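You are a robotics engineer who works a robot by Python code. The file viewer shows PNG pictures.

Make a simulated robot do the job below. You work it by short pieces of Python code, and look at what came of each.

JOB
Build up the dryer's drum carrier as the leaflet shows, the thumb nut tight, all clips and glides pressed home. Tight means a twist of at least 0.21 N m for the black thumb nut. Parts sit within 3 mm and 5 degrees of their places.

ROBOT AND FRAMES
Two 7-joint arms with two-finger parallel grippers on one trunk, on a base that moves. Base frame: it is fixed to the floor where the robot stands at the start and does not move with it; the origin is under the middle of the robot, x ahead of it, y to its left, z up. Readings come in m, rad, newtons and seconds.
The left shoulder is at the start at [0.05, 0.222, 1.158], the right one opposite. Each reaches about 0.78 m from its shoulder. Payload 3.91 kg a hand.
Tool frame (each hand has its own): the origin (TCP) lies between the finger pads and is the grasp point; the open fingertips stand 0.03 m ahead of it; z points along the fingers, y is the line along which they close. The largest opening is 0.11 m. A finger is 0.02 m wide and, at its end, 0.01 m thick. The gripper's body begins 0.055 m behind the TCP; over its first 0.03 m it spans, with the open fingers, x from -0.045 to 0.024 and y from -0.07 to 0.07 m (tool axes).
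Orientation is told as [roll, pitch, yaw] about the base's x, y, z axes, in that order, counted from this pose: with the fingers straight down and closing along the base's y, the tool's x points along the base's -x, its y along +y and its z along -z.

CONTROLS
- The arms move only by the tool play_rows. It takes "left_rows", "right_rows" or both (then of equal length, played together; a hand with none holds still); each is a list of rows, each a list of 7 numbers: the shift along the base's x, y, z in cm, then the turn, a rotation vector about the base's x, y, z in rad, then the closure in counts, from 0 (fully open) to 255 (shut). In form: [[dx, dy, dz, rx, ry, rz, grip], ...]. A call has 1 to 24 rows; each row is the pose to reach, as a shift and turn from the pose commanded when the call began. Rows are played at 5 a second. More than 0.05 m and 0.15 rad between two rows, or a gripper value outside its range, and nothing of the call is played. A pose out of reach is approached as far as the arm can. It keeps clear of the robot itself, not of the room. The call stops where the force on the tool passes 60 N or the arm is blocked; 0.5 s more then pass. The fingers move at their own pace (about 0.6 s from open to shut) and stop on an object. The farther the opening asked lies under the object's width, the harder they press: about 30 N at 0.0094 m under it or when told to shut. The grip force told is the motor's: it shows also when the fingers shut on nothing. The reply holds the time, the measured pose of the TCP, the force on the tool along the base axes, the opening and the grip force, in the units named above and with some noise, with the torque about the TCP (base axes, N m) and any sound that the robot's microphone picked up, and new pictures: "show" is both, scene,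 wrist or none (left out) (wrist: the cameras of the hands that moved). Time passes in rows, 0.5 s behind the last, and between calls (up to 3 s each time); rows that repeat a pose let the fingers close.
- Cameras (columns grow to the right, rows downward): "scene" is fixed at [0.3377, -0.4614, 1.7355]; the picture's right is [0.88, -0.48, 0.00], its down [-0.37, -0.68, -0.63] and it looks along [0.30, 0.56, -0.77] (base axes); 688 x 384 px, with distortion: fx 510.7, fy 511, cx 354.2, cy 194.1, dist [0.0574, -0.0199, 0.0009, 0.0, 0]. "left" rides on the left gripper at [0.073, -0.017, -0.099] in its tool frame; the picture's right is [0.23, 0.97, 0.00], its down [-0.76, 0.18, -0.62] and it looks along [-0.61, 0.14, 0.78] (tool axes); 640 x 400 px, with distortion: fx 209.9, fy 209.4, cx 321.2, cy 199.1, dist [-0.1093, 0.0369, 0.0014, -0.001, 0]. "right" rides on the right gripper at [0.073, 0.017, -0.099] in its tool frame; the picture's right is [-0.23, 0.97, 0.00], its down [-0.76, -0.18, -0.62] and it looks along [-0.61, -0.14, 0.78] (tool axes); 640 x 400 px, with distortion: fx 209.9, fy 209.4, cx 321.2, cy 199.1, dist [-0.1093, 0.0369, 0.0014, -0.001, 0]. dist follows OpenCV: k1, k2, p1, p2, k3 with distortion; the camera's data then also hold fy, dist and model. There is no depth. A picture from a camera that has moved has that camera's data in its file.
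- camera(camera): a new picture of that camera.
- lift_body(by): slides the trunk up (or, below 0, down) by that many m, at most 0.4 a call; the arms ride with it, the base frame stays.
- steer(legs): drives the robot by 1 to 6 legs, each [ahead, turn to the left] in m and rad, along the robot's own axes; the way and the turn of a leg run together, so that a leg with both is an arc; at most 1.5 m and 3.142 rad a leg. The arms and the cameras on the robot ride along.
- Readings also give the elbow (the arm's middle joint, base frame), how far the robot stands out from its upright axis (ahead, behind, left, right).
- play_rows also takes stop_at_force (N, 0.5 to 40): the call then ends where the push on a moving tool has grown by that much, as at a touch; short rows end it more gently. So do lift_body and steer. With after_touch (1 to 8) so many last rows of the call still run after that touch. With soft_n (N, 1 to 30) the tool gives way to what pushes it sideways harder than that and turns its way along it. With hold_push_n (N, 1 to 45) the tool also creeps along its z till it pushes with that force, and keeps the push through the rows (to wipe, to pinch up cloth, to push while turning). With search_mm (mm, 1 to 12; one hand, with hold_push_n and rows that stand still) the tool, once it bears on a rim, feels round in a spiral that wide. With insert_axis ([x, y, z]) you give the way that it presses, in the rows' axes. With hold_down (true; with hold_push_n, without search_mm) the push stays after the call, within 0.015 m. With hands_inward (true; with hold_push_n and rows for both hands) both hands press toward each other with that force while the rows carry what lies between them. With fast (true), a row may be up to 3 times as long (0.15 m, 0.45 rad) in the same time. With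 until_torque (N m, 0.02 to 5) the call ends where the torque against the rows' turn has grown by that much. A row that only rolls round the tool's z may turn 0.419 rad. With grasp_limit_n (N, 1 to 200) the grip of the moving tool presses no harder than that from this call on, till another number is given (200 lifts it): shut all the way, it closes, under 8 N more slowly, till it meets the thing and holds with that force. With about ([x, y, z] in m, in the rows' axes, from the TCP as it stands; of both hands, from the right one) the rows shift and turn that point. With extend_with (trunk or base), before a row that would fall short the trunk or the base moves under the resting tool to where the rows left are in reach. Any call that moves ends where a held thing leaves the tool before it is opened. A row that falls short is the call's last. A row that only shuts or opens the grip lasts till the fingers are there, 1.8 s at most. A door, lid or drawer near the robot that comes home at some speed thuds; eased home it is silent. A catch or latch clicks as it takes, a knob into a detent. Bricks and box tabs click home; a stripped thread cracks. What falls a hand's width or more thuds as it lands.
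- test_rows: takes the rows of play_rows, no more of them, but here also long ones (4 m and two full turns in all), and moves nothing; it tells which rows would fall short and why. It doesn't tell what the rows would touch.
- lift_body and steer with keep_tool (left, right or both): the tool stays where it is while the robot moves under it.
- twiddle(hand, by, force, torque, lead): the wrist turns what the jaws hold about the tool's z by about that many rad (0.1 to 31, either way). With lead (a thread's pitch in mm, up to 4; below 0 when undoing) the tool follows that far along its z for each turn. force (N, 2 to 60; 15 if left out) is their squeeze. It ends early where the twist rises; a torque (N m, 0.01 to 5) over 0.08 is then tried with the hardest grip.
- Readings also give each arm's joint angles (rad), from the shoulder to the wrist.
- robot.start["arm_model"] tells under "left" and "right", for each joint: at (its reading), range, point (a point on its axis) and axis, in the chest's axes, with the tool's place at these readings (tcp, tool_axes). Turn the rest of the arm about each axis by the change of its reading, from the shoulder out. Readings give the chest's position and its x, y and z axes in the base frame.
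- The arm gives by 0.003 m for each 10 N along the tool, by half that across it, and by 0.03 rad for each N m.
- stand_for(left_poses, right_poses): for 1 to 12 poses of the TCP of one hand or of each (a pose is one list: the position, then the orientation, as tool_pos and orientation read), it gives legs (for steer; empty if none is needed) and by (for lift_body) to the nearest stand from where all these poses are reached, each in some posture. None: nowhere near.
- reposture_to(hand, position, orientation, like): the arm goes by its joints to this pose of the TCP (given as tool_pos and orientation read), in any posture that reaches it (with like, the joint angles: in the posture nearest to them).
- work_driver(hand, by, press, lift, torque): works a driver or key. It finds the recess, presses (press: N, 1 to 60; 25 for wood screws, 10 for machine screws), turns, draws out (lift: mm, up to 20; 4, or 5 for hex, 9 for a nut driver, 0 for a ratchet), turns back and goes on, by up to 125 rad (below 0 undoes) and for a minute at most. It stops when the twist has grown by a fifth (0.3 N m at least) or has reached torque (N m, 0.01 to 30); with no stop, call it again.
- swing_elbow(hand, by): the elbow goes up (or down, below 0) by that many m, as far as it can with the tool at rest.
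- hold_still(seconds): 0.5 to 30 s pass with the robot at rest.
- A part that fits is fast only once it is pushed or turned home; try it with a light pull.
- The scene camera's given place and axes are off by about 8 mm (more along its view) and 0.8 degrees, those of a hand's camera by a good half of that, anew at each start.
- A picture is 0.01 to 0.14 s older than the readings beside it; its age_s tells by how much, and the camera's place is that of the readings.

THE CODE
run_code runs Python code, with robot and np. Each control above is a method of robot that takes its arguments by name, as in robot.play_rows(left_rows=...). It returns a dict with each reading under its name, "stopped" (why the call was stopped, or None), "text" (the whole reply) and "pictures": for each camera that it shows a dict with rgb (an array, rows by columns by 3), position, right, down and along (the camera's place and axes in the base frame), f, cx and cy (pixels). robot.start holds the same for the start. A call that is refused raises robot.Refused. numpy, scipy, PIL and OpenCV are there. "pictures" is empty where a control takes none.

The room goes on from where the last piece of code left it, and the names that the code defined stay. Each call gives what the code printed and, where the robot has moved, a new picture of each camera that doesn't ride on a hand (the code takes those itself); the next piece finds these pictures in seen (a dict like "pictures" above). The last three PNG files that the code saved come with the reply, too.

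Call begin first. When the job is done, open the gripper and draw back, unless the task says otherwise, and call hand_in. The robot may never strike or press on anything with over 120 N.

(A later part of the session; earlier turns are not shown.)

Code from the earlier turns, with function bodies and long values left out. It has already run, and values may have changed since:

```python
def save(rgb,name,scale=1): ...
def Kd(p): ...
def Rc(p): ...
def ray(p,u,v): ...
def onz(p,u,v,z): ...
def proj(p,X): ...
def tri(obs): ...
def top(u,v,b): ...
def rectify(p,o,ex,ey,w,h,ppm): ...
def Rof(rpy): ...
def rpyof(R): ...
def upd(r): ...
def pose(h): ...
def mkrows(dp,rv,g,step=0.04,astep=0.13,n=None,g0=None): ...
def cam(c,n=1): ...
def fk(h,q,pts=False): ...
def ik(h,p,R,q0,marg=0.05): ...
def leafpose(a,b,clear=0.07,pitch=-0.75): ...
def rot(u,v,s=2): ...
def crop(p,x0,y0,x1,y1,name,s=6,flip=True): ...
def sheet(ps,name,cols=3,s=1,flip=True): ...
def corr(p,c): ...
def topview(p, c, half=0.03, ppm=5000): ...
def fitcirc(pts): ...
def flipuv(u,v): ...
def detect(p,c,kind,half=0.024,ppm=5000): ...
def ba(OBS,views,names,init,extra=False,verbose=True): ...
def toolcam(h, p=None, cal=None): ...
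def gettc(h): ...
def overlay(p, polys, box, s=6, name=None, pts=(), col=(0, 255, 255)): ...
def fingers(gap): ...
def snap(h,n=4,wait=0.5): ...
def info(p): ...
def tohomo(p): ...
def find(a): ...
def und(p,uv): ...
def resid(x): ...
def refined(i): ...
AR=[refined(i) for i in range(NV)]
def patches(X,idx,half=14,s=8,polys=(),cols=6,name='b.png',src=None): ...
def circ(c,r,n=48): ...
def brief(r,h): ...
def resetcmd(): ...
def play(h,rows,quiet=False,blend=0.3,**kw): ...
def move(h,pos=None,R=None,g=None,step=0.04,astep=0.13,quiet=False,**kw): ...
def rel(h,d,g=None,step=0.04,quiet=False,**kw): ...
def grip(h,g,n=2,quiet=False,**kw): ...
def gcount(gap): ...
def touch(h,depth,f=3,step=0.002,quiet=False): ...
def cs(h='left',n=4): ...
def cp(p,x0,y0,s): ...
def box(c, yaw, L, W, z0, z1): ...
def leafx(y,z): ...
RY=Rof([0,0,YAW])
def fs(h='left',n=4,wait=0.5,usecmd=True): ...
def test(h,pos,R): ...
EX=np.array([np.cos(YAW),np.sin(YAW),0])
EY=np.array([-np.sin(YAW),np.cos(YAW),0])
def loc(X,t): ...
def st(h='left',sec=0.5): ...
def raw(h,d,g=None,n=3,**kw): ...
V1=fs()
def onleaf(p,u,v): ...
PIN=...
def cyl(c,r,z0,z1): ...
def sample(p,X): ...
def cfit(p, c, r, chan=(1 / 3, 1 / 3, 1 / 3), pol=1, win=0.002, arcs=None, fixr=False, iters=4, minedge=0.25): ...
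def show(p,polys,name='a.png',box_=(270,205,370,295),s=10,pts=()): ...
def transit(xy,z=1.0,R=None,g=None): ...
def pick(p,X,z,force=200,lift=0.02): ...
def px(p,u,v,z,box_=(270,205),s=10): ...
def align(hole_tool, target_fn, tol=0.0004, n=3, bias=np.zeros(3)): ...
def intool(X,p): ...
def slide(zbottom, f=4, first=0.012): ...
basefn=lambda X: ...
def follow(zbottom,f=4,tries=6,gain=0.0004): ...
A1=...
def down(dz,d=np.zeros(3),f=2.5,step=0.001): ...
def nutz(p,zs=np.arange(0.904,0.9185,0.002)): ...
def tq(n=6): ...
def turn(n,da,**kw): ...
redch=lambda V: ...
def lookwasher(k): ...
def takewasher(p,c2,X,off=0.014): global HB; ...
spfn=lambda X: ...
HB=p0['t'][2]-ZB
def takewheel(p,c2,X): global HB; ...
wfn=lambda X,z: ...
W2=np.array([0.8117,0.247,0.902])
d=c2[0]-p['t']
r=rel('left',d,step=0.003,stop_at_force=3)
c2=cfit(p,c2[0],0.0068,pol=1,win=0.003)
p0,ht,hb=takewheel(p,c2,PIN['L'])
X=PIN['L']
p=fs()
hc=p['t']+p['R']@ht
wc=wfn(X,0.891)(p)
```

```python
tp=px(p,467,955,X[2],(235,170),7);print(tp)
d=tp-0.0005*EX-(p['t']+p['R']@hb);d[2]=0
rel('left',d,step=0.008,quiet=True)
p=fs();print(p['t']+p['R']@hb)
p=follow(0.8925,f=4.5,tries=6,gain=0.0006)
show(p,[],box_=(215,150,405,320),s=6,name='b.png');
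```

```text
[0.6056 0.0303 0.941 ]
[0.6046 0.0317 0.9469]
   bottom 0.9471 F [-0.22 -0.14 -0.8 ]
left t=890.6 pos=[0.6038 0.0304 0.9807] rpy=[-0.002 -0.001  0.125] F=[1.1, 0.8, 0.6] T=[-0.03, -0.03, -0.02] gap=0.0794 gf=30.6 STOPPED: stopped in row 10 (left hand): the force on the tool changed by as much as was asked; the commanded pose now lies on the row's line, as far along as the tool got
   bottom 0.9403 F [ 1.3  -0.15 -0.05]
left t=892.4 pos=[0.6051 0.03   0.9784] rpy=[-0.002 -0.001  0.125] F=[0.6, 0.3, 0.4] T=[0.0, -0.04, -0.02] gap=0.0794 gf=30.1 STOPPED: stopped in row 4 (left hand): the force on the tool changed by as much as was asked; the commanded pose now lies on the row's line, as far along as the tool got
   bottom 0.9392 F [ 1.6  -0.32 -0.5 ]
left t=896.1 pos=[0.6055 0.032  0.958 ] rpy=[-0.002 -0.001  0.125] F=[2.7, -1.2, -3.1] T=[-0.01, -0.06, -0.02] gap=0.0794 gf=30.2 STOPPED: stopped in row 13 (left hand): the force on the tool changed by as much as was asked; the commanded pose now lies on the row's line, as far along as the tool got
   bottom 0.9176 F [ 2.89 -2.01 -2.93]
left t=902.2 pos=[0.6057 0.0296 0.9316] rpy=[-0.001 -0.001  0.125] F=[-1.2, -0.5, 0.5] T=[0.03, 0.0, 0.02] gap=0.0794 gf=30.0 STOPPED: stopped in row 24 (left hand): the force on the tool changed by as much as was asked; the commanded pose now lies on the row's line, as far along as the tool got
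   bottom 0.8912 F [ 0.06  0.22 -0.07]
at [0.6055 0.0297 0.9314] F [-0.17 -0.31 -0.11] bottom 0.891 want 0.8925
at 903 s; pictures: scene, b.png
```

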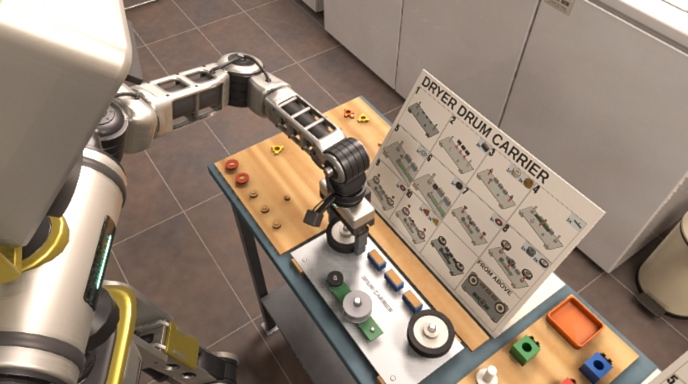

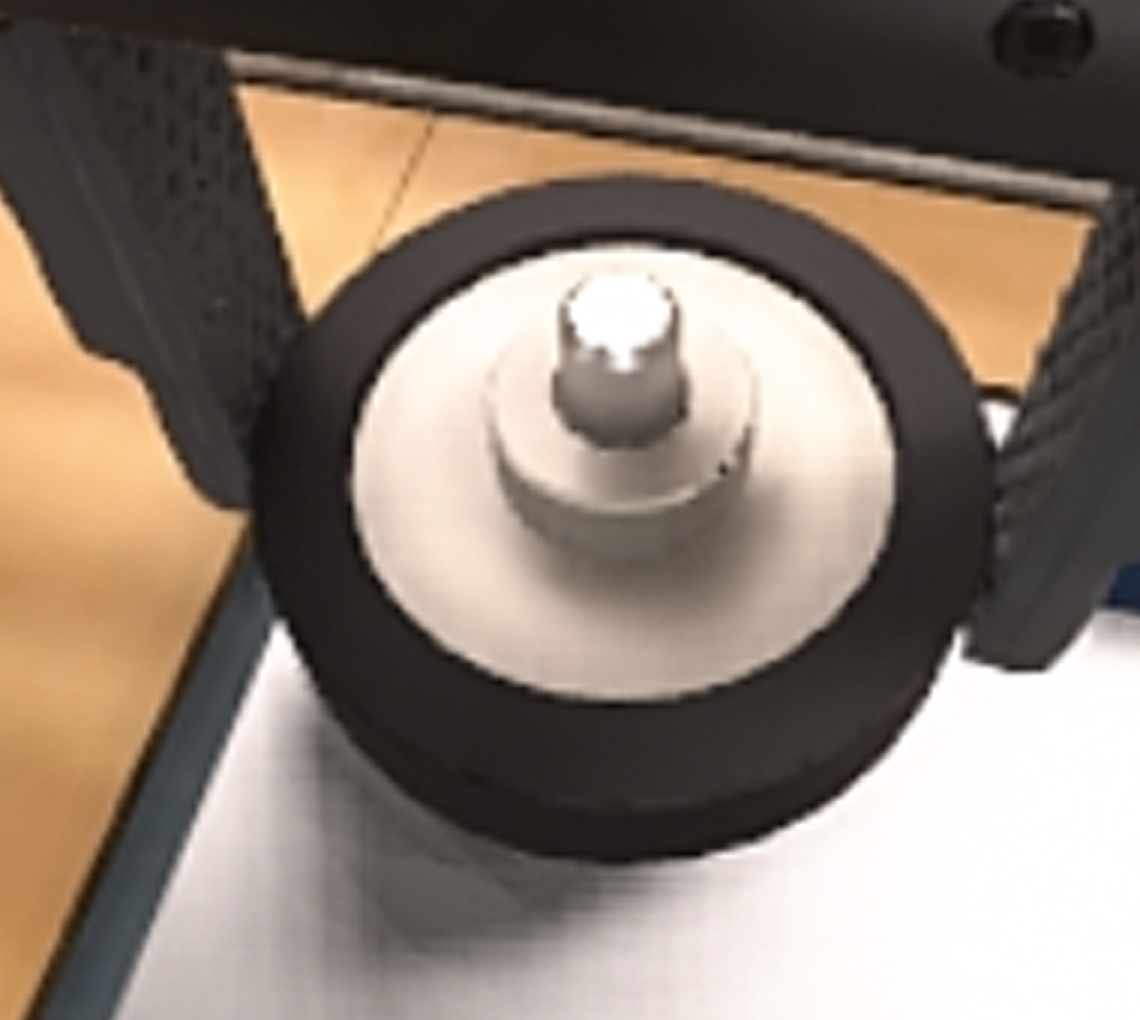

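```python
grip('left',gcount(0.090))
rel('left',[0,0,0.06],step=0.015,quiet=True)
p,c1,c2=lookwasher('r2')
assert np.linalg.norm(c1[0]-c2[0])<0.001 and c2[2]<0.0003
X=PIN['R']=np.array([0.6376,-0.218,0.941])
p,ht,hc=takewasher(p,c2,X,off=0.018)
show(p,[circ(hc,0.0069),circ(hc,0.0147)]+cyl(X,0.006,0.928,X[2]-0.001)+[circ(X,0.0047)],box_=(270,205,370,305));
```

```text
left t=903.8 pos=[0.6057 0.0296 0.9316] rpy=[-0.001  0.001  0.125] F=[-0.9, 0.6, -0.1] T=[0.02, 0.01, 0.01] gap=0.0901 gf=0.2 meanF=[-0.36, -0.2, -0.2]
[0.4814 0.2906 0.9173] [-0.     -0.0006  0.1264] [ 0.99   1.929 -1.536  2.365 -1.813  1.075 -2.112]
(array([0.4827, 0.2912, 0.8755]), np.float64(0.014683462527077105), 0.0001981720210885024, 40)
(array([0.4833, 0.2912, 0.8755]), np.float64(0.006986198476308644), 0.00015005208723539243, 90)
left t=912.5 pos=[0.4827 0.2929 0.9022] rpy=[-0.001  0.001  0.127] F=[0.2, 0.4, 0.8] T=[-0.03, 0.01, 0.01] gap=0.0291 gf=16.9 meanF=[-0.08, -0.06, -0.05]
grip at [0.4829 0.2922 0.9021] [ 0.1  -0.07 -0.16]
left t=914.5 pos=[0.4839 0.2907 0.9226] rpy=[-0.001  0.001  0.127] F=[-0.2, -0.2, -0.8] T=[0.01, -0.05, 0.02] gap=0.0291 gf=17.7
(array([0.483 , 0.2926, 0.8757]), np.float64(0.006994115736683134), 0.000205509201127749, 86) [0.1913 0.4221]
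[ 0.6558 -0.2153  0.9746] [ 0.0011 -0.0004  0.1263] 0.0291
at 920 s; pictures: scene, b.png, a.png
```

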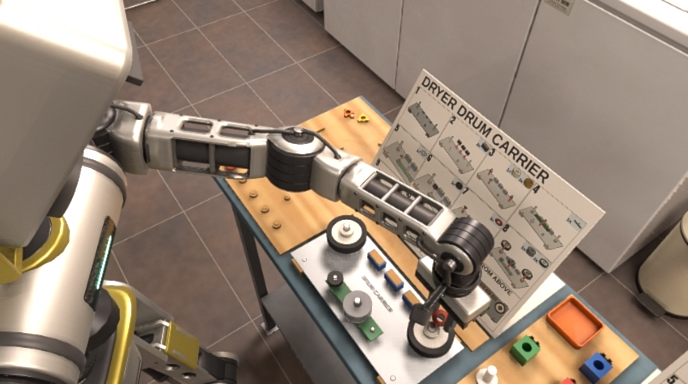

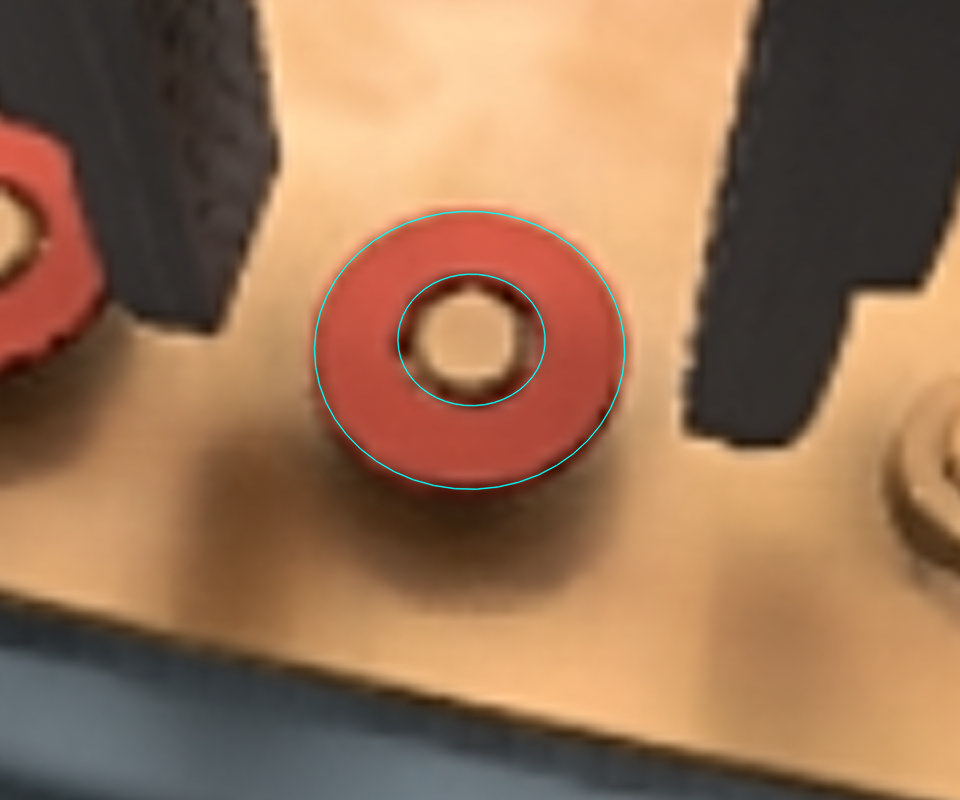

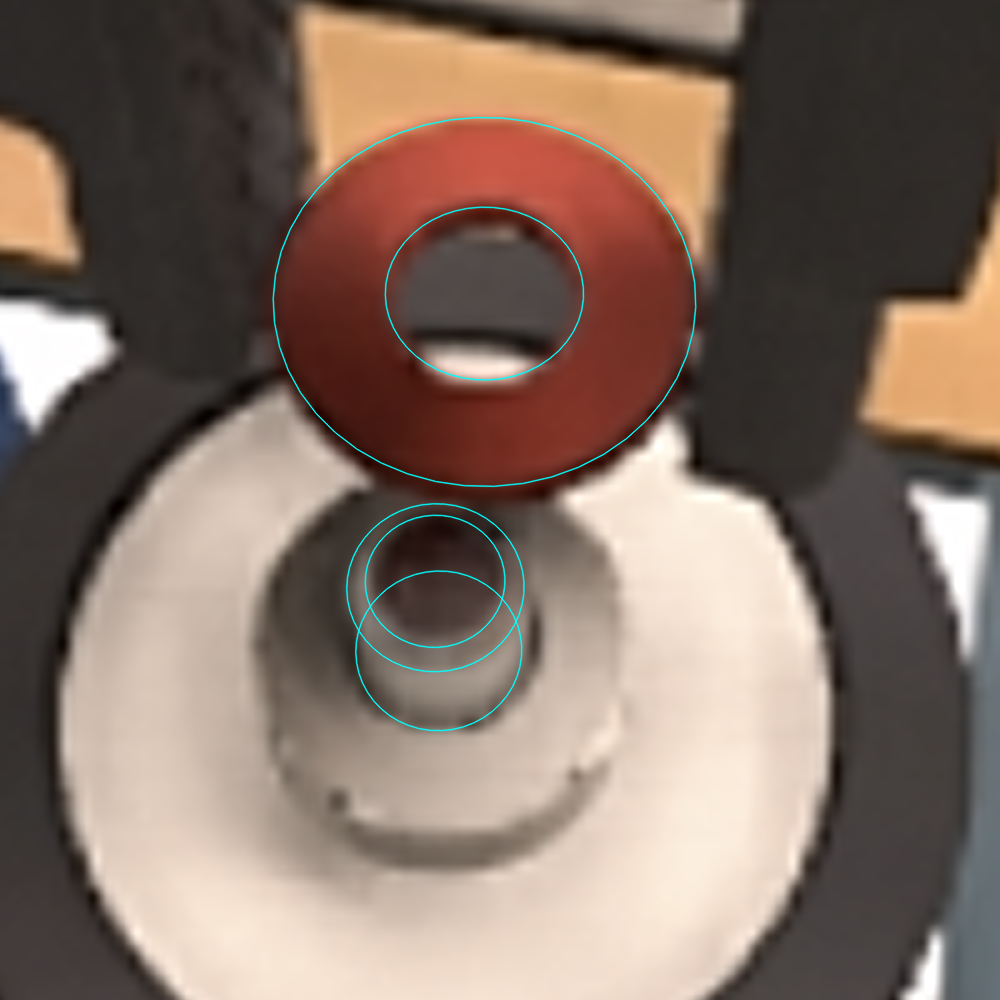

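```python
discfn=lambda X:(lambda p:cfit(p,np.r_[X[:2],0.920],0.029,arcs=[(-60,62)],pol=-1,win=0.003,fixr=True)[0])
print(cfit(p,np.r_[X[:2],0.920],0.029,arcs=[(-95,97)],pol=-1,win=0.003))
tp=px(p,438,575,0.941);BR2=tp-discfn(X)(p);BR2[2]=0;print(tp,BR2)
p=align(ht,discfn(X),bias=BR2,tol=0.0005)
hc=p['t']+p['R']@ht;d=discfn(X)(p)+BR2-hc;d[2]=0
show(p,[circ(hc,0.0069),circ(np.r_[hc[:2],0.941],0.0047),circ(discfn(X)(p),0.029)],name='a.png',box_=(260,190,380,310),s=7)
p=down(p['t'][2]-HB-0.925,d*0.5,f=2.5)
show(p,[],name='b.png',box_=(260,190,380,290),s=7);
```

```text
(array([ 0.6379, -0.2183,  0.92  ]), np.float64(0.02909508110136035), 0.00010030193872236429, 48)
[ 0.638  -0.2181  0.941 ] [0.0002 0.0002 0.    ]
  off [-18.39  -0.96]
  off [0.47 0.76]
  off [-0.08  0.04]
left t=927.2 pos=[ 0.638  -0.2193  0.9608] rpy=[0.    0.    0.126] F=[0.3, 1.7, -0.6] T=[0.01, 0.01, 0.04] gap=0.0291 gf=17.1 STOPPED: stopped in row 16 (left hand): the force on the tool changed by as much as was asked; the commanded pose now lies on the row's line, as far along as the tool got
at [ 0.6377 -0.2192  0.9607] F [0.78 1.42 0.1 ] bottom 0.9321 gap 0.0291
at 928 s; pictures: scene, a.png, b.png
```

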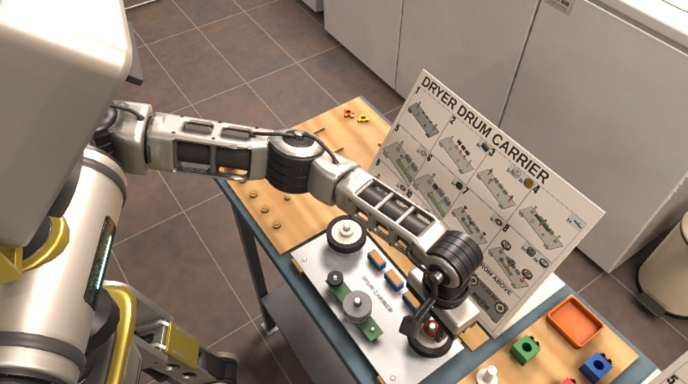

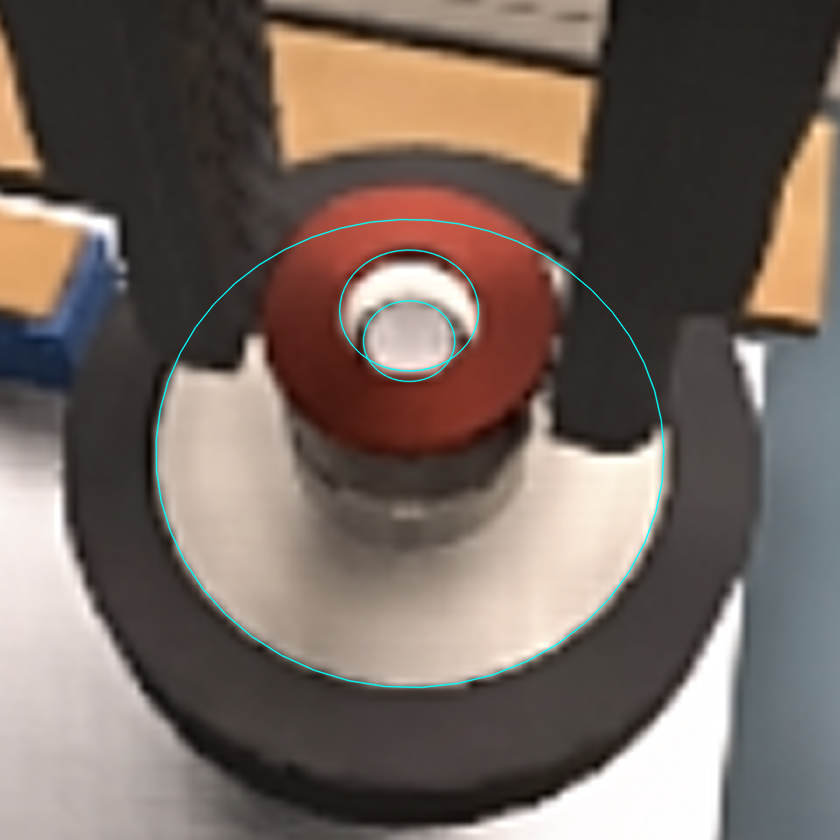

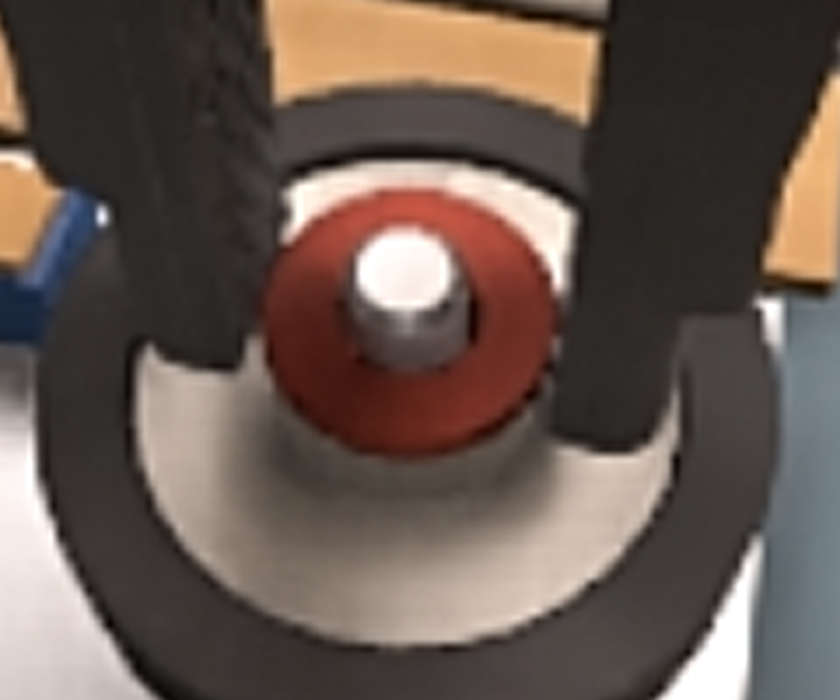

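```python
st()
```

```text
  z [0.638, -0.2194, 0.9607] meanF [1.19, 2.07, -0.24] gap 0.0291 []
at 928 s; pictures: scene
```

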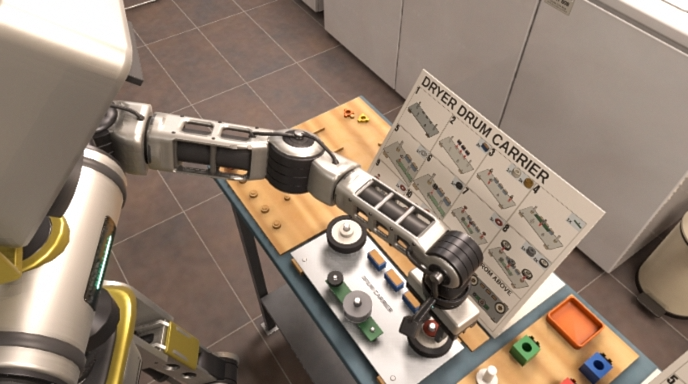

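```python
p=follow(0.928,f=3,tries=3)
show(p,[],name='a.png',box_=(260,200,380,300),s=8)
```

```text
bottom 0.9321 F [ 0.99  2.39 -0.06]
left t=931.0 pos=[ 0.6376 -0.2192  0.9581] rpy=[0.001 0.    0.127] F=[-0.3, 0.0, 0.2] T=[-0.02, 0.01, -0.01] gap=0.0291 gf=17.2 STOPPED: stopped in row 8 (left hand): the force on the tool changed by as much as was asked; the commanded pose now lies on the row's line, as far along as the tool got
   bottom 0.9295 F [-0.38  0.54  0.37]
at [ 0.6378 -0.2189  0.9574] F [-0.05  0.22  0.22] bottom 0.9288 want 0.928
at 932 s; pictures: scene, a.png
```

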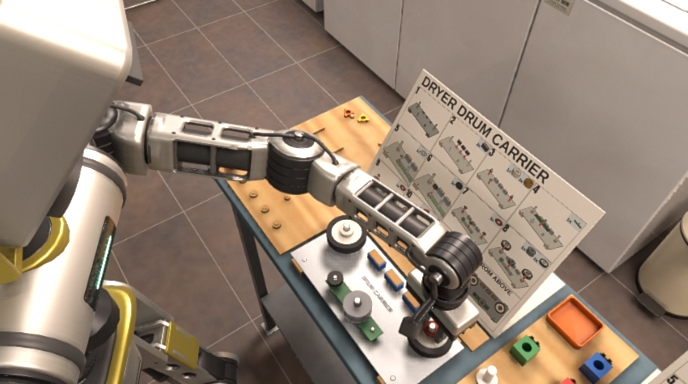

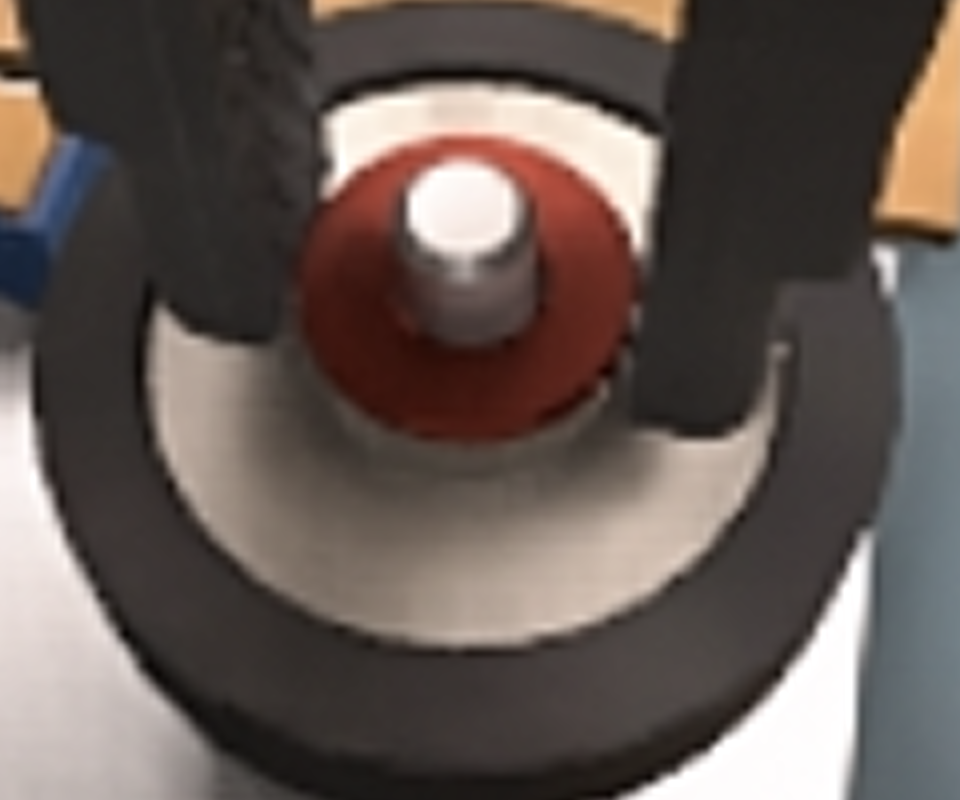

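```python
p=down(0.002,f=2.5,step=0.0005)
grip('left',gcount(0.038),n=3)
rel('left',[0,0,0.02],step=0.005,stop_at_force=5,quiet=True)
p=fs();print(p['t'])
show(p,[circ(np.r_[PIN['R'][:2],0.930],0.015),circ(PIN['R'],0.005)],name='a.png',box_=(260,200,380,300),s=8)
p,c1,c2=lookwasher('r1')
```

```text
at [ 0.6378 -0.2189  0.9567] F [0.31 0.21 2.35] bottom 0.928 gap 0.0291
left t=934.7 pos=[ 0.6385 -0.2179  0.9554] rpy=[0.001 0.    0.127] F=[-0.3, -1.1, -0.5] T=[-0.02, -0.01, 0.01] gap=0.0383 gf=0.1 meanF=[0.1, -0.14, 0.45]
[ 0.6386 -0.2174  0.9755]
[0.474  0.3394 0.9186] [ 0.001  -0.001   0.1187] [ 1.07   2.066 -1.641  2.299 -1.747  1.031 -2.351]
(array([0.477 , 0.3411, 0.8755]), np.float64(0.014602245391090432), 0.00010922396161876496, 40)
(array([0.4771, 0.3412, 0.8755]), np.float64(0.007002276048680821), 0.00016490161974990966, 88)
at 942 s; pictures: scene, a.png, b.png
```

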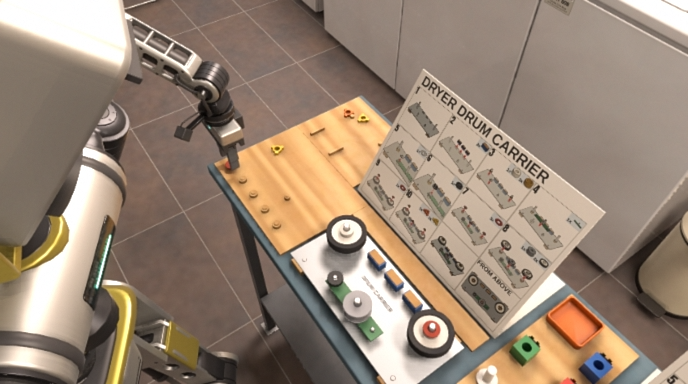

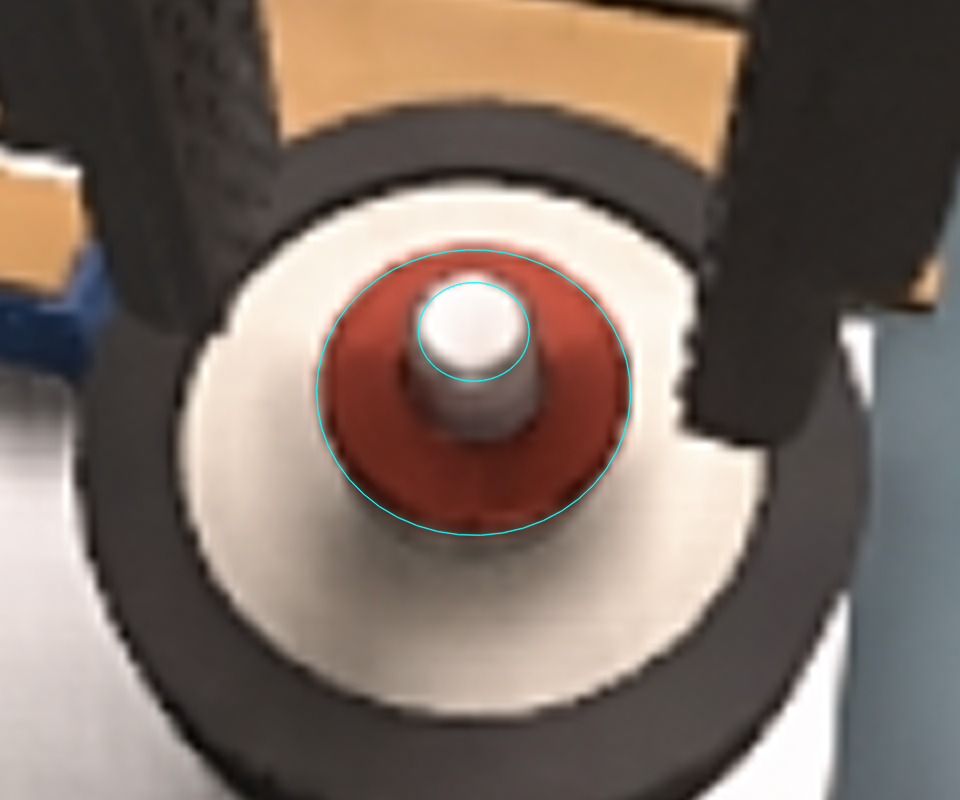

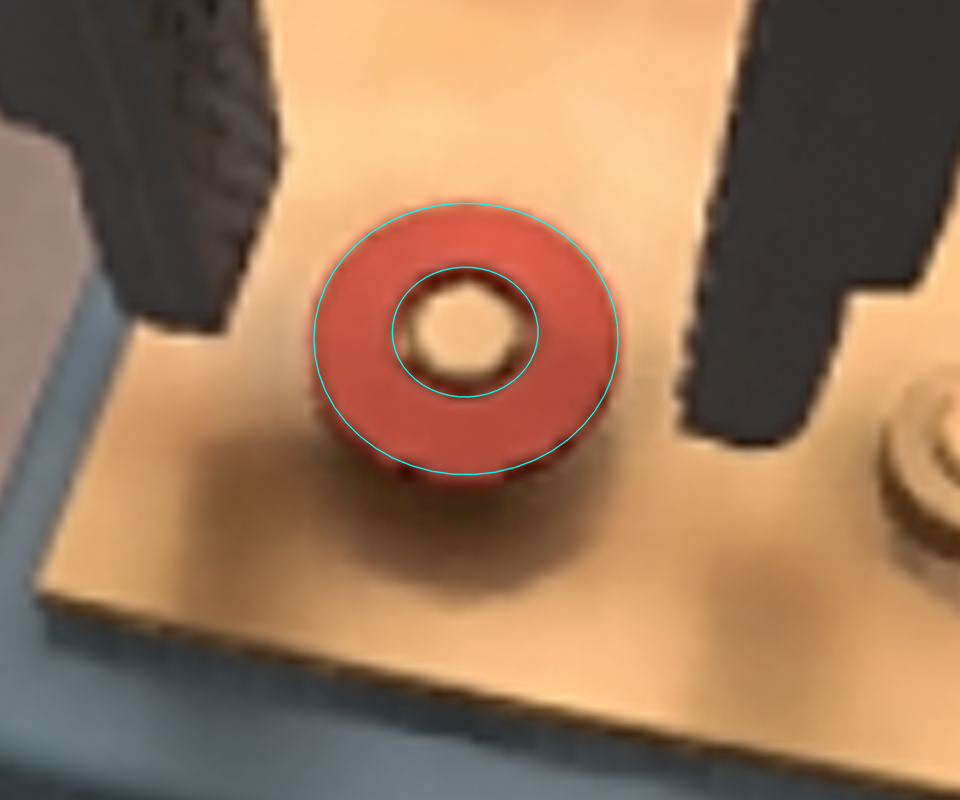

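```python
p,ht,hc=takewasher(p,c2,PIN['L'],off=0.018)
dL=discfn(PIN['L'])(p);print('disc',dL,loc(dL,PIN['L']))
show(p,[circ(hc,0.0069),circ(PIN['L'],0.005),circ(dL,0.029)],name='a.png',box_=(270,205,370,295),s=10)
```

```text
left t=945.6 pos=[0.4783 0.3438 0.9013] rpy=[0.   0.   0.12] F=[-0.1, -0.7, -0.3] T=[0.01, 0.0, -0.01] gap=0.0292 gf=16.0 meanF=[-0.12, 0.25, -0.12]
grip at [0.4774 0.3429 0.9008] [-0.34 -0.11 -0.01]
left t=947.5 pos=[0.4765 0.3422 0.9205] rpy=[0.   0.   0.12] F=[-0.9, -1.0, 0.0] T=[0.0, 0.01, 0.0] gap=0.0292 gf=16.7
(array([0.4766, 0.343 , 0.8757]), np.float64(0.006935676016554482), 0.0001271757836769842, 80) [-0.8013  0.2626]
[0.6236 0.0323 0.9725] [-0.0007 -0.0035  0.1278] 0.0292
disc [0.6058 0.0301 0.92  ] [-0.3959  0.1196]
at 952 s; pictures: scene, a.png
```

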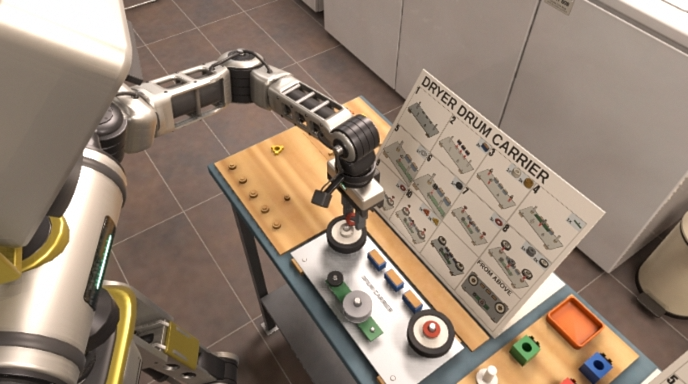

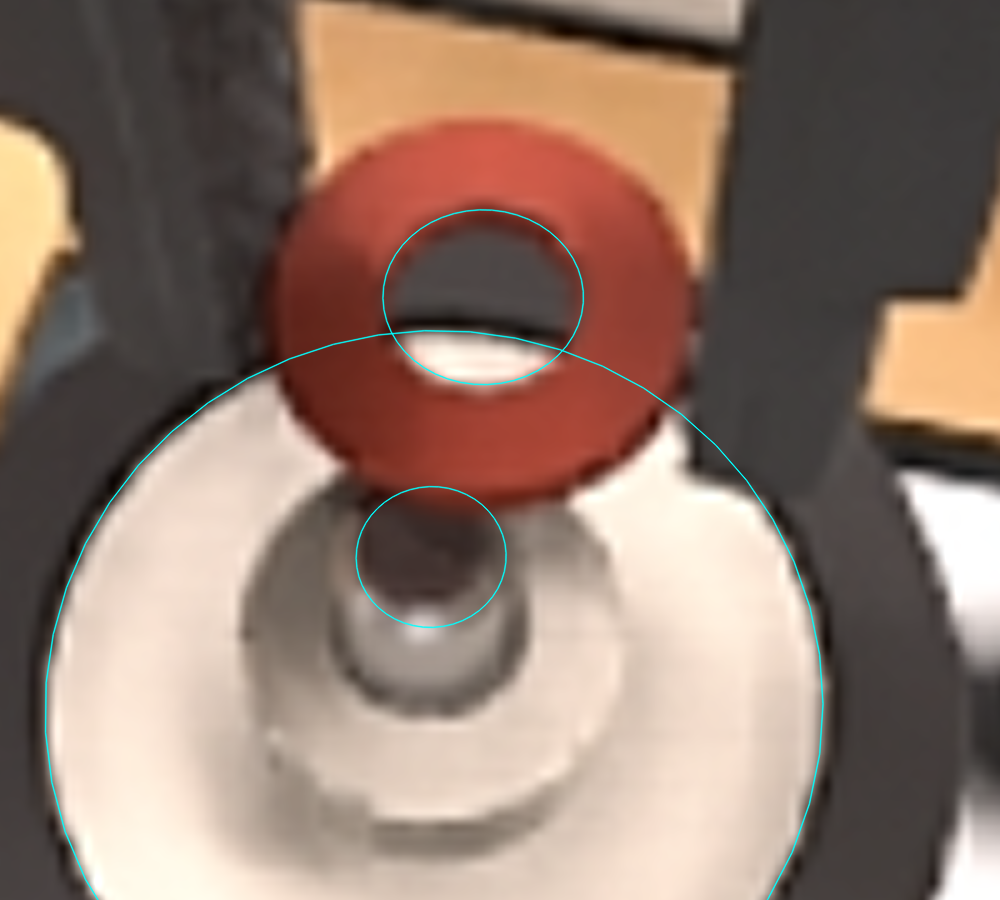

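```python
print(loc(px(p,425,545,0.941),dL))
print(loc(px(p,432,655,0.928),dL))
BL2=0.0004*EX+0.0002*EY
p=align(ht,discfn(PIN['L']),bias=BL2)
hc=p['t']+p['R']@ht;print(hc)
p=down(0.009,f=2.5)
show(p,[circ(p['t']+p['R']@ht,0.0069)],name='a.png',box_=(270,205,370,295),s=10)
```

```text
[1.0102 0.4202]
[-1.6666 -0.4636]
  off [-16.82   0.04]
  off [-0.52 -0.82]
  off [-0.25 -0.42]
[0.6057 0.0297 0.9479]
at [0.6071 0.0296 0.9644] F [ 0.47  0.2  -0.19] bottom 0.9371 gap 0.0292
at 959 s; pictures: scene, a.png
```

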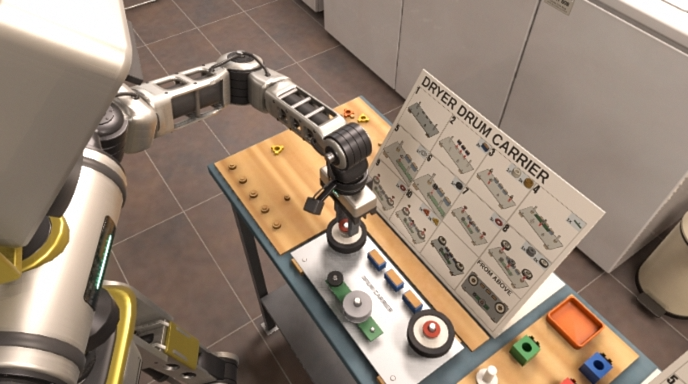

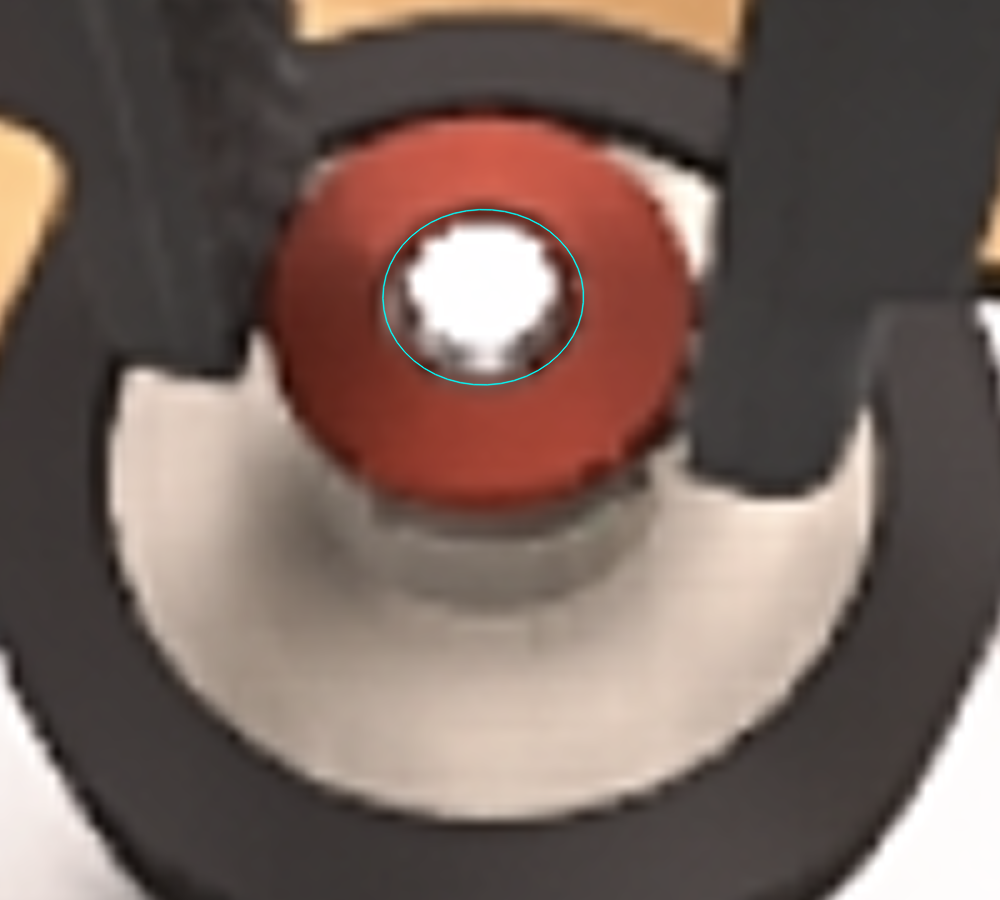

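```python
p=follow(0.9275,f=3,tries=2)
if p['t'][2]-HB<0.9305:
    grip('left',gcount(0.038),n=3)
    rel('left',[0,0,0.02],step=0.005,stop_at_force=5,quiet=True)
    p=fs();print(p['t'])
    show(p,[circ(np.r_[PIN['L'][:2],0.930],0.015),circ(PIN['L'],0.005)],name='a.png',box_=(260,200,380,300),s=8)
    transit([0.59,0.335],g=gcount(0.05))
    move('left',pos=[0.59,0.335,0.925],R=RY,step=0.025,quiet=True)
    p=fs();print(p['t'],rpyof(p['R']),p['q'])
    show(p,[],name='b.png',box_=(260,200,380,300),s=8)
    pY1=p
```

```text
bottom 0.9376 F [0.2  0.17 0.05]
left t=962.4 pos=[0.607  0.0299 0.9553] rpy=[0.002 0.002 0.128] F=[0.5, 0.1, 2.1] T=[0.02, 0.01, -0.01] gap=0.0292 gf=16.3 STOPPED: stopped in row 14 (left hand): the force on the tool changed by as much as was asked; the commanded pose now lies on the row's line, as far along as the tool got
   bottom 0.928 F [0.21 0.76 0.86]
at [0.6071 0.0295 0.9549] F [0.2  0.22 0.07] bottom 0.9276 want 0.9275
left t=964.5 pos=[0.6064 0.0282 0.9551] rpy=[0.003 0.002 0.127] F=[-0.2, -0.8, -0.5] T=[0.01, -0.03, -0.01] gap=0.0382 gf=0.1 meanF=[0.11, 0.26, 0.32]
[0.6061 0.0296 0.9764]
[0.5907 0.3344 0.9244] [ 0.001  -0.0052  0.1229] [ 0.888  1.751 -1.278  1.922 -1.599  1.173 -2.423]
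at 971 s; pictures: scene, a.png, b.png
```

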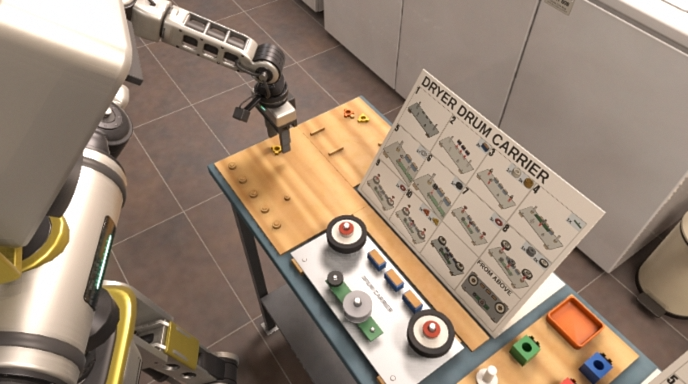

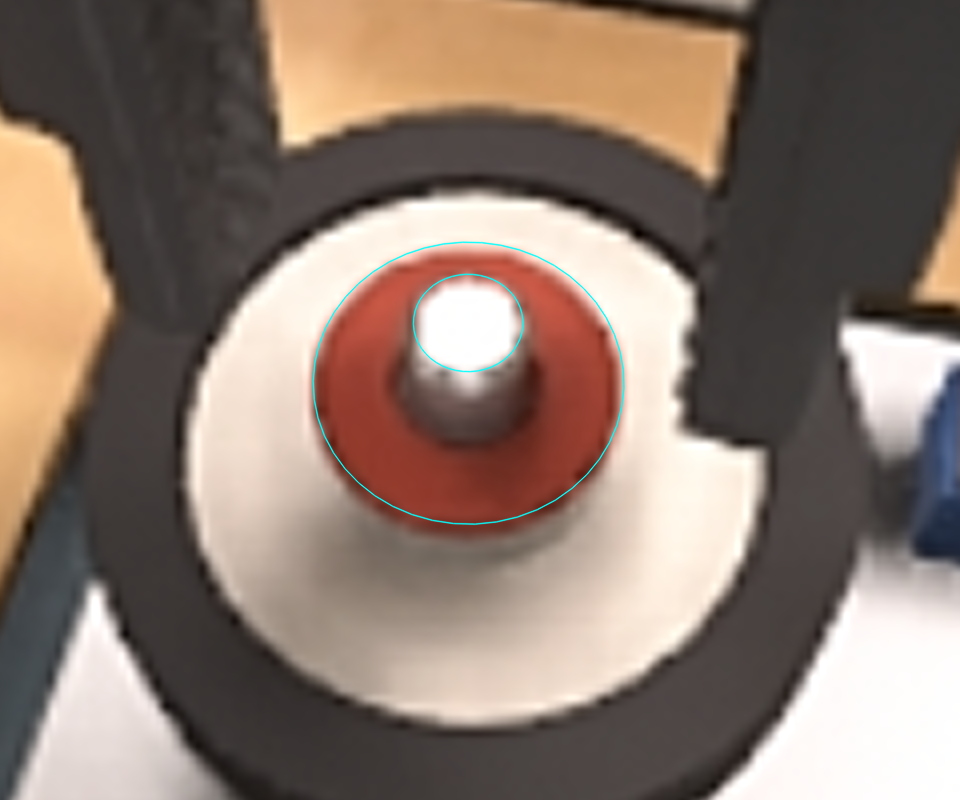

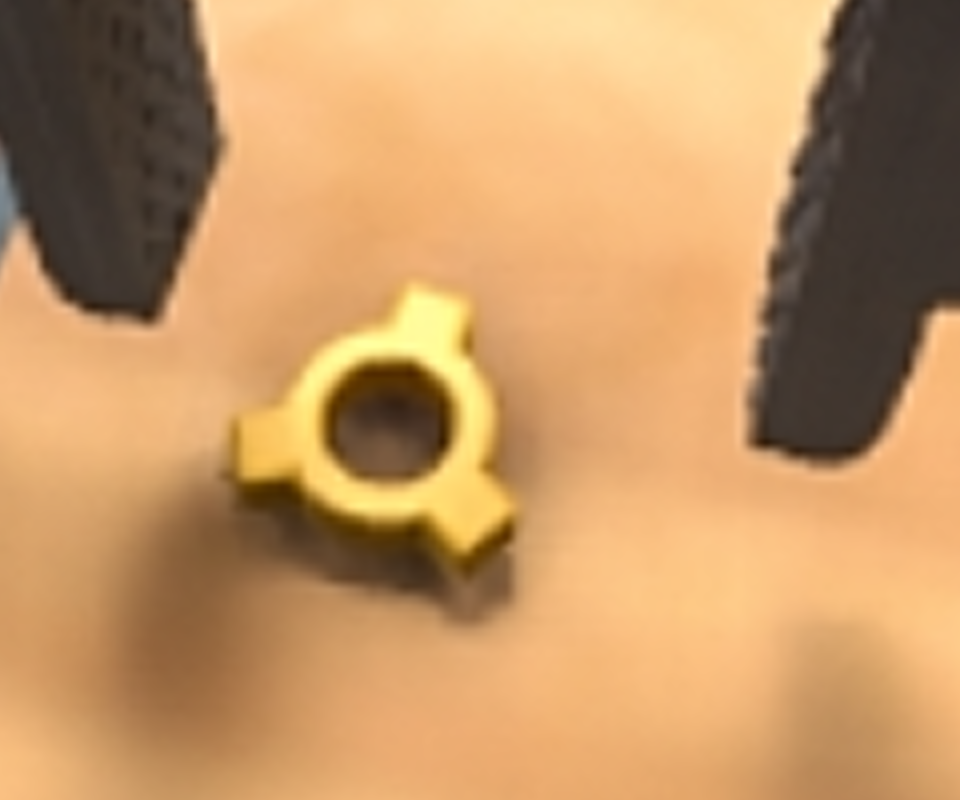

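```python
B=(260,200)
for nm,(u,v) in dict(c=(389,420),l1=(441,290),l2=(237,450),l3=(489,535)).items():
    print(nm,px(pY1,u,v,0.871,box_=B,s=8))
C=px(pY1,389,420,0.871,box_=B,s=8)
move('left',pos=[C[0]+0.05,C[1],0.915],R=RY,step=0.025,quiet=True)
p=fs();pY2=p
print(p['t'])
save(p['rgb'],'c.png') if False else None
show(p,[circ(C,0.0068),circ(C,0.011),circ(np.r_[C[:2],0.866],0.011)],name='b.png',box_=(250,270,370,370),s=8)
```

```text
c [0.5871 0.3417 0.871 ]
l1 [0.6028 0.342  0.871 ]
l2 [0.5789 0.3546 0.871 ]
l3 [0.5792 0.3284 0.871 ]
[0.6369 0.3418 0.9153]
at 972 s; pictures: scene, b.png
```

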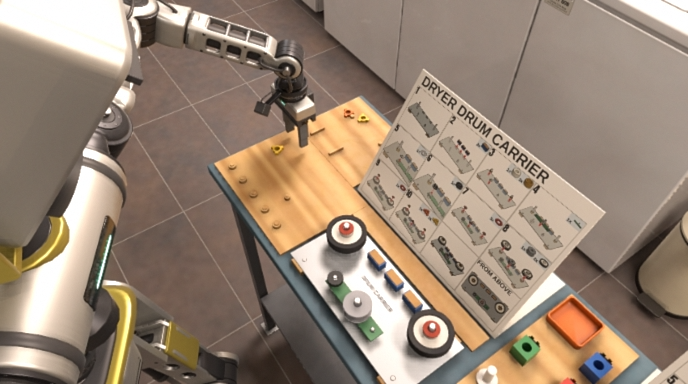

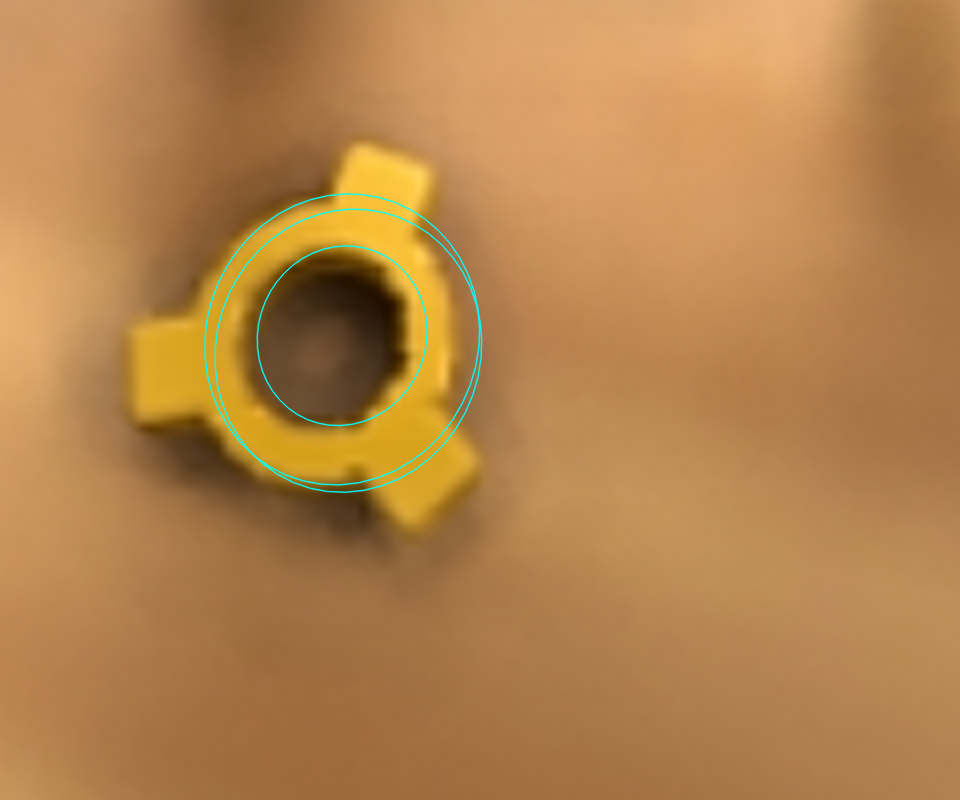

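```python
B2=(250,270)
for z in [0.868,0.870,0.872,0.874,0.876]:
    a=px(pY1,389,420,z,box_=B,s=8);b=px(pY2,324,342,z,box_=B2,s=8)
    print(z,a,b,(b-a)*1000)
for nm,(u,v) in dict(c=(324,342),l1a=(354,143),l1b=(434,168),l2a=(128,328),l2b=(138,428),l3a=(412,535),l3b=(481,465)).items():
    X=px(pY2,u,v,0.872,box_=B2,s=8)
    if nm=='c': C2=X
    d=X-C2;print(nm,X,round(np.linalg.norm(d)*1000,1),round(np.degrees(np.arctan2(d[1],d[0])),1))
im,f=topview(pY2,C2,0.025,12000);im1,f1=topview(pY1,C2,0.025,12000)
from PIL import Image
Image.fromarray(np.hstack([np.array(im),np.array(im1)])).save('a.png')
print(pY1['t'],rpyof(pY1['R']),pY2['t'],rpyof(pY2['R']))
```

```text
0.868 [0.5884 0.3423 0.868 ] [0.5864 0.3433 0.868 ] [-2.0236  0.953   0.    ]
0.87 [0.5876 0.3419 0.87  ] [0.5861 0.3429 0.87  ] [-1.423   1.0148  0.    ]
0.872 [0.5867 0.3415 0.872 ] [0.5859 0.3426 0.872 ] [-0.8224  1.0767  0.    ]
0.874 [0.5859 0.3411 0.874 ] [0.5856 0.3422 0.874 ] [-0.2218  1.1385  0.    ]
0.876 [0.585  0.3407 0.876 ] [0.5854 0.3419 0.876 ] [0.3788 1.2003 0.    ]
c [0.5859 0.3426 0.872 ] 0.0 0.0
l1a [0.6012 0.3466 0.872 ] 15.9 14.8
l1b [0.6016 0.3395 0.872 ] 16.0 -11.0
l2a [0.5812 0.3577 0.872 ] 15.8 107.2
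l2b [0.5749 0.3535 0.872 ] 15.5 135.0
l3a [0.5757 0.3308 0.872 ] 15.6 -131.1
l3b [0.5819 0.3277 0.872 ] 15.4 -104.9
[0.5907 0.3344 0.9244] [ 0.001  -0.0052  0.1229] [0.6369 0.3418 0.9153] [ 0.0012 -0.0022  0.1235]
at 972 s; pictures: a.png
```

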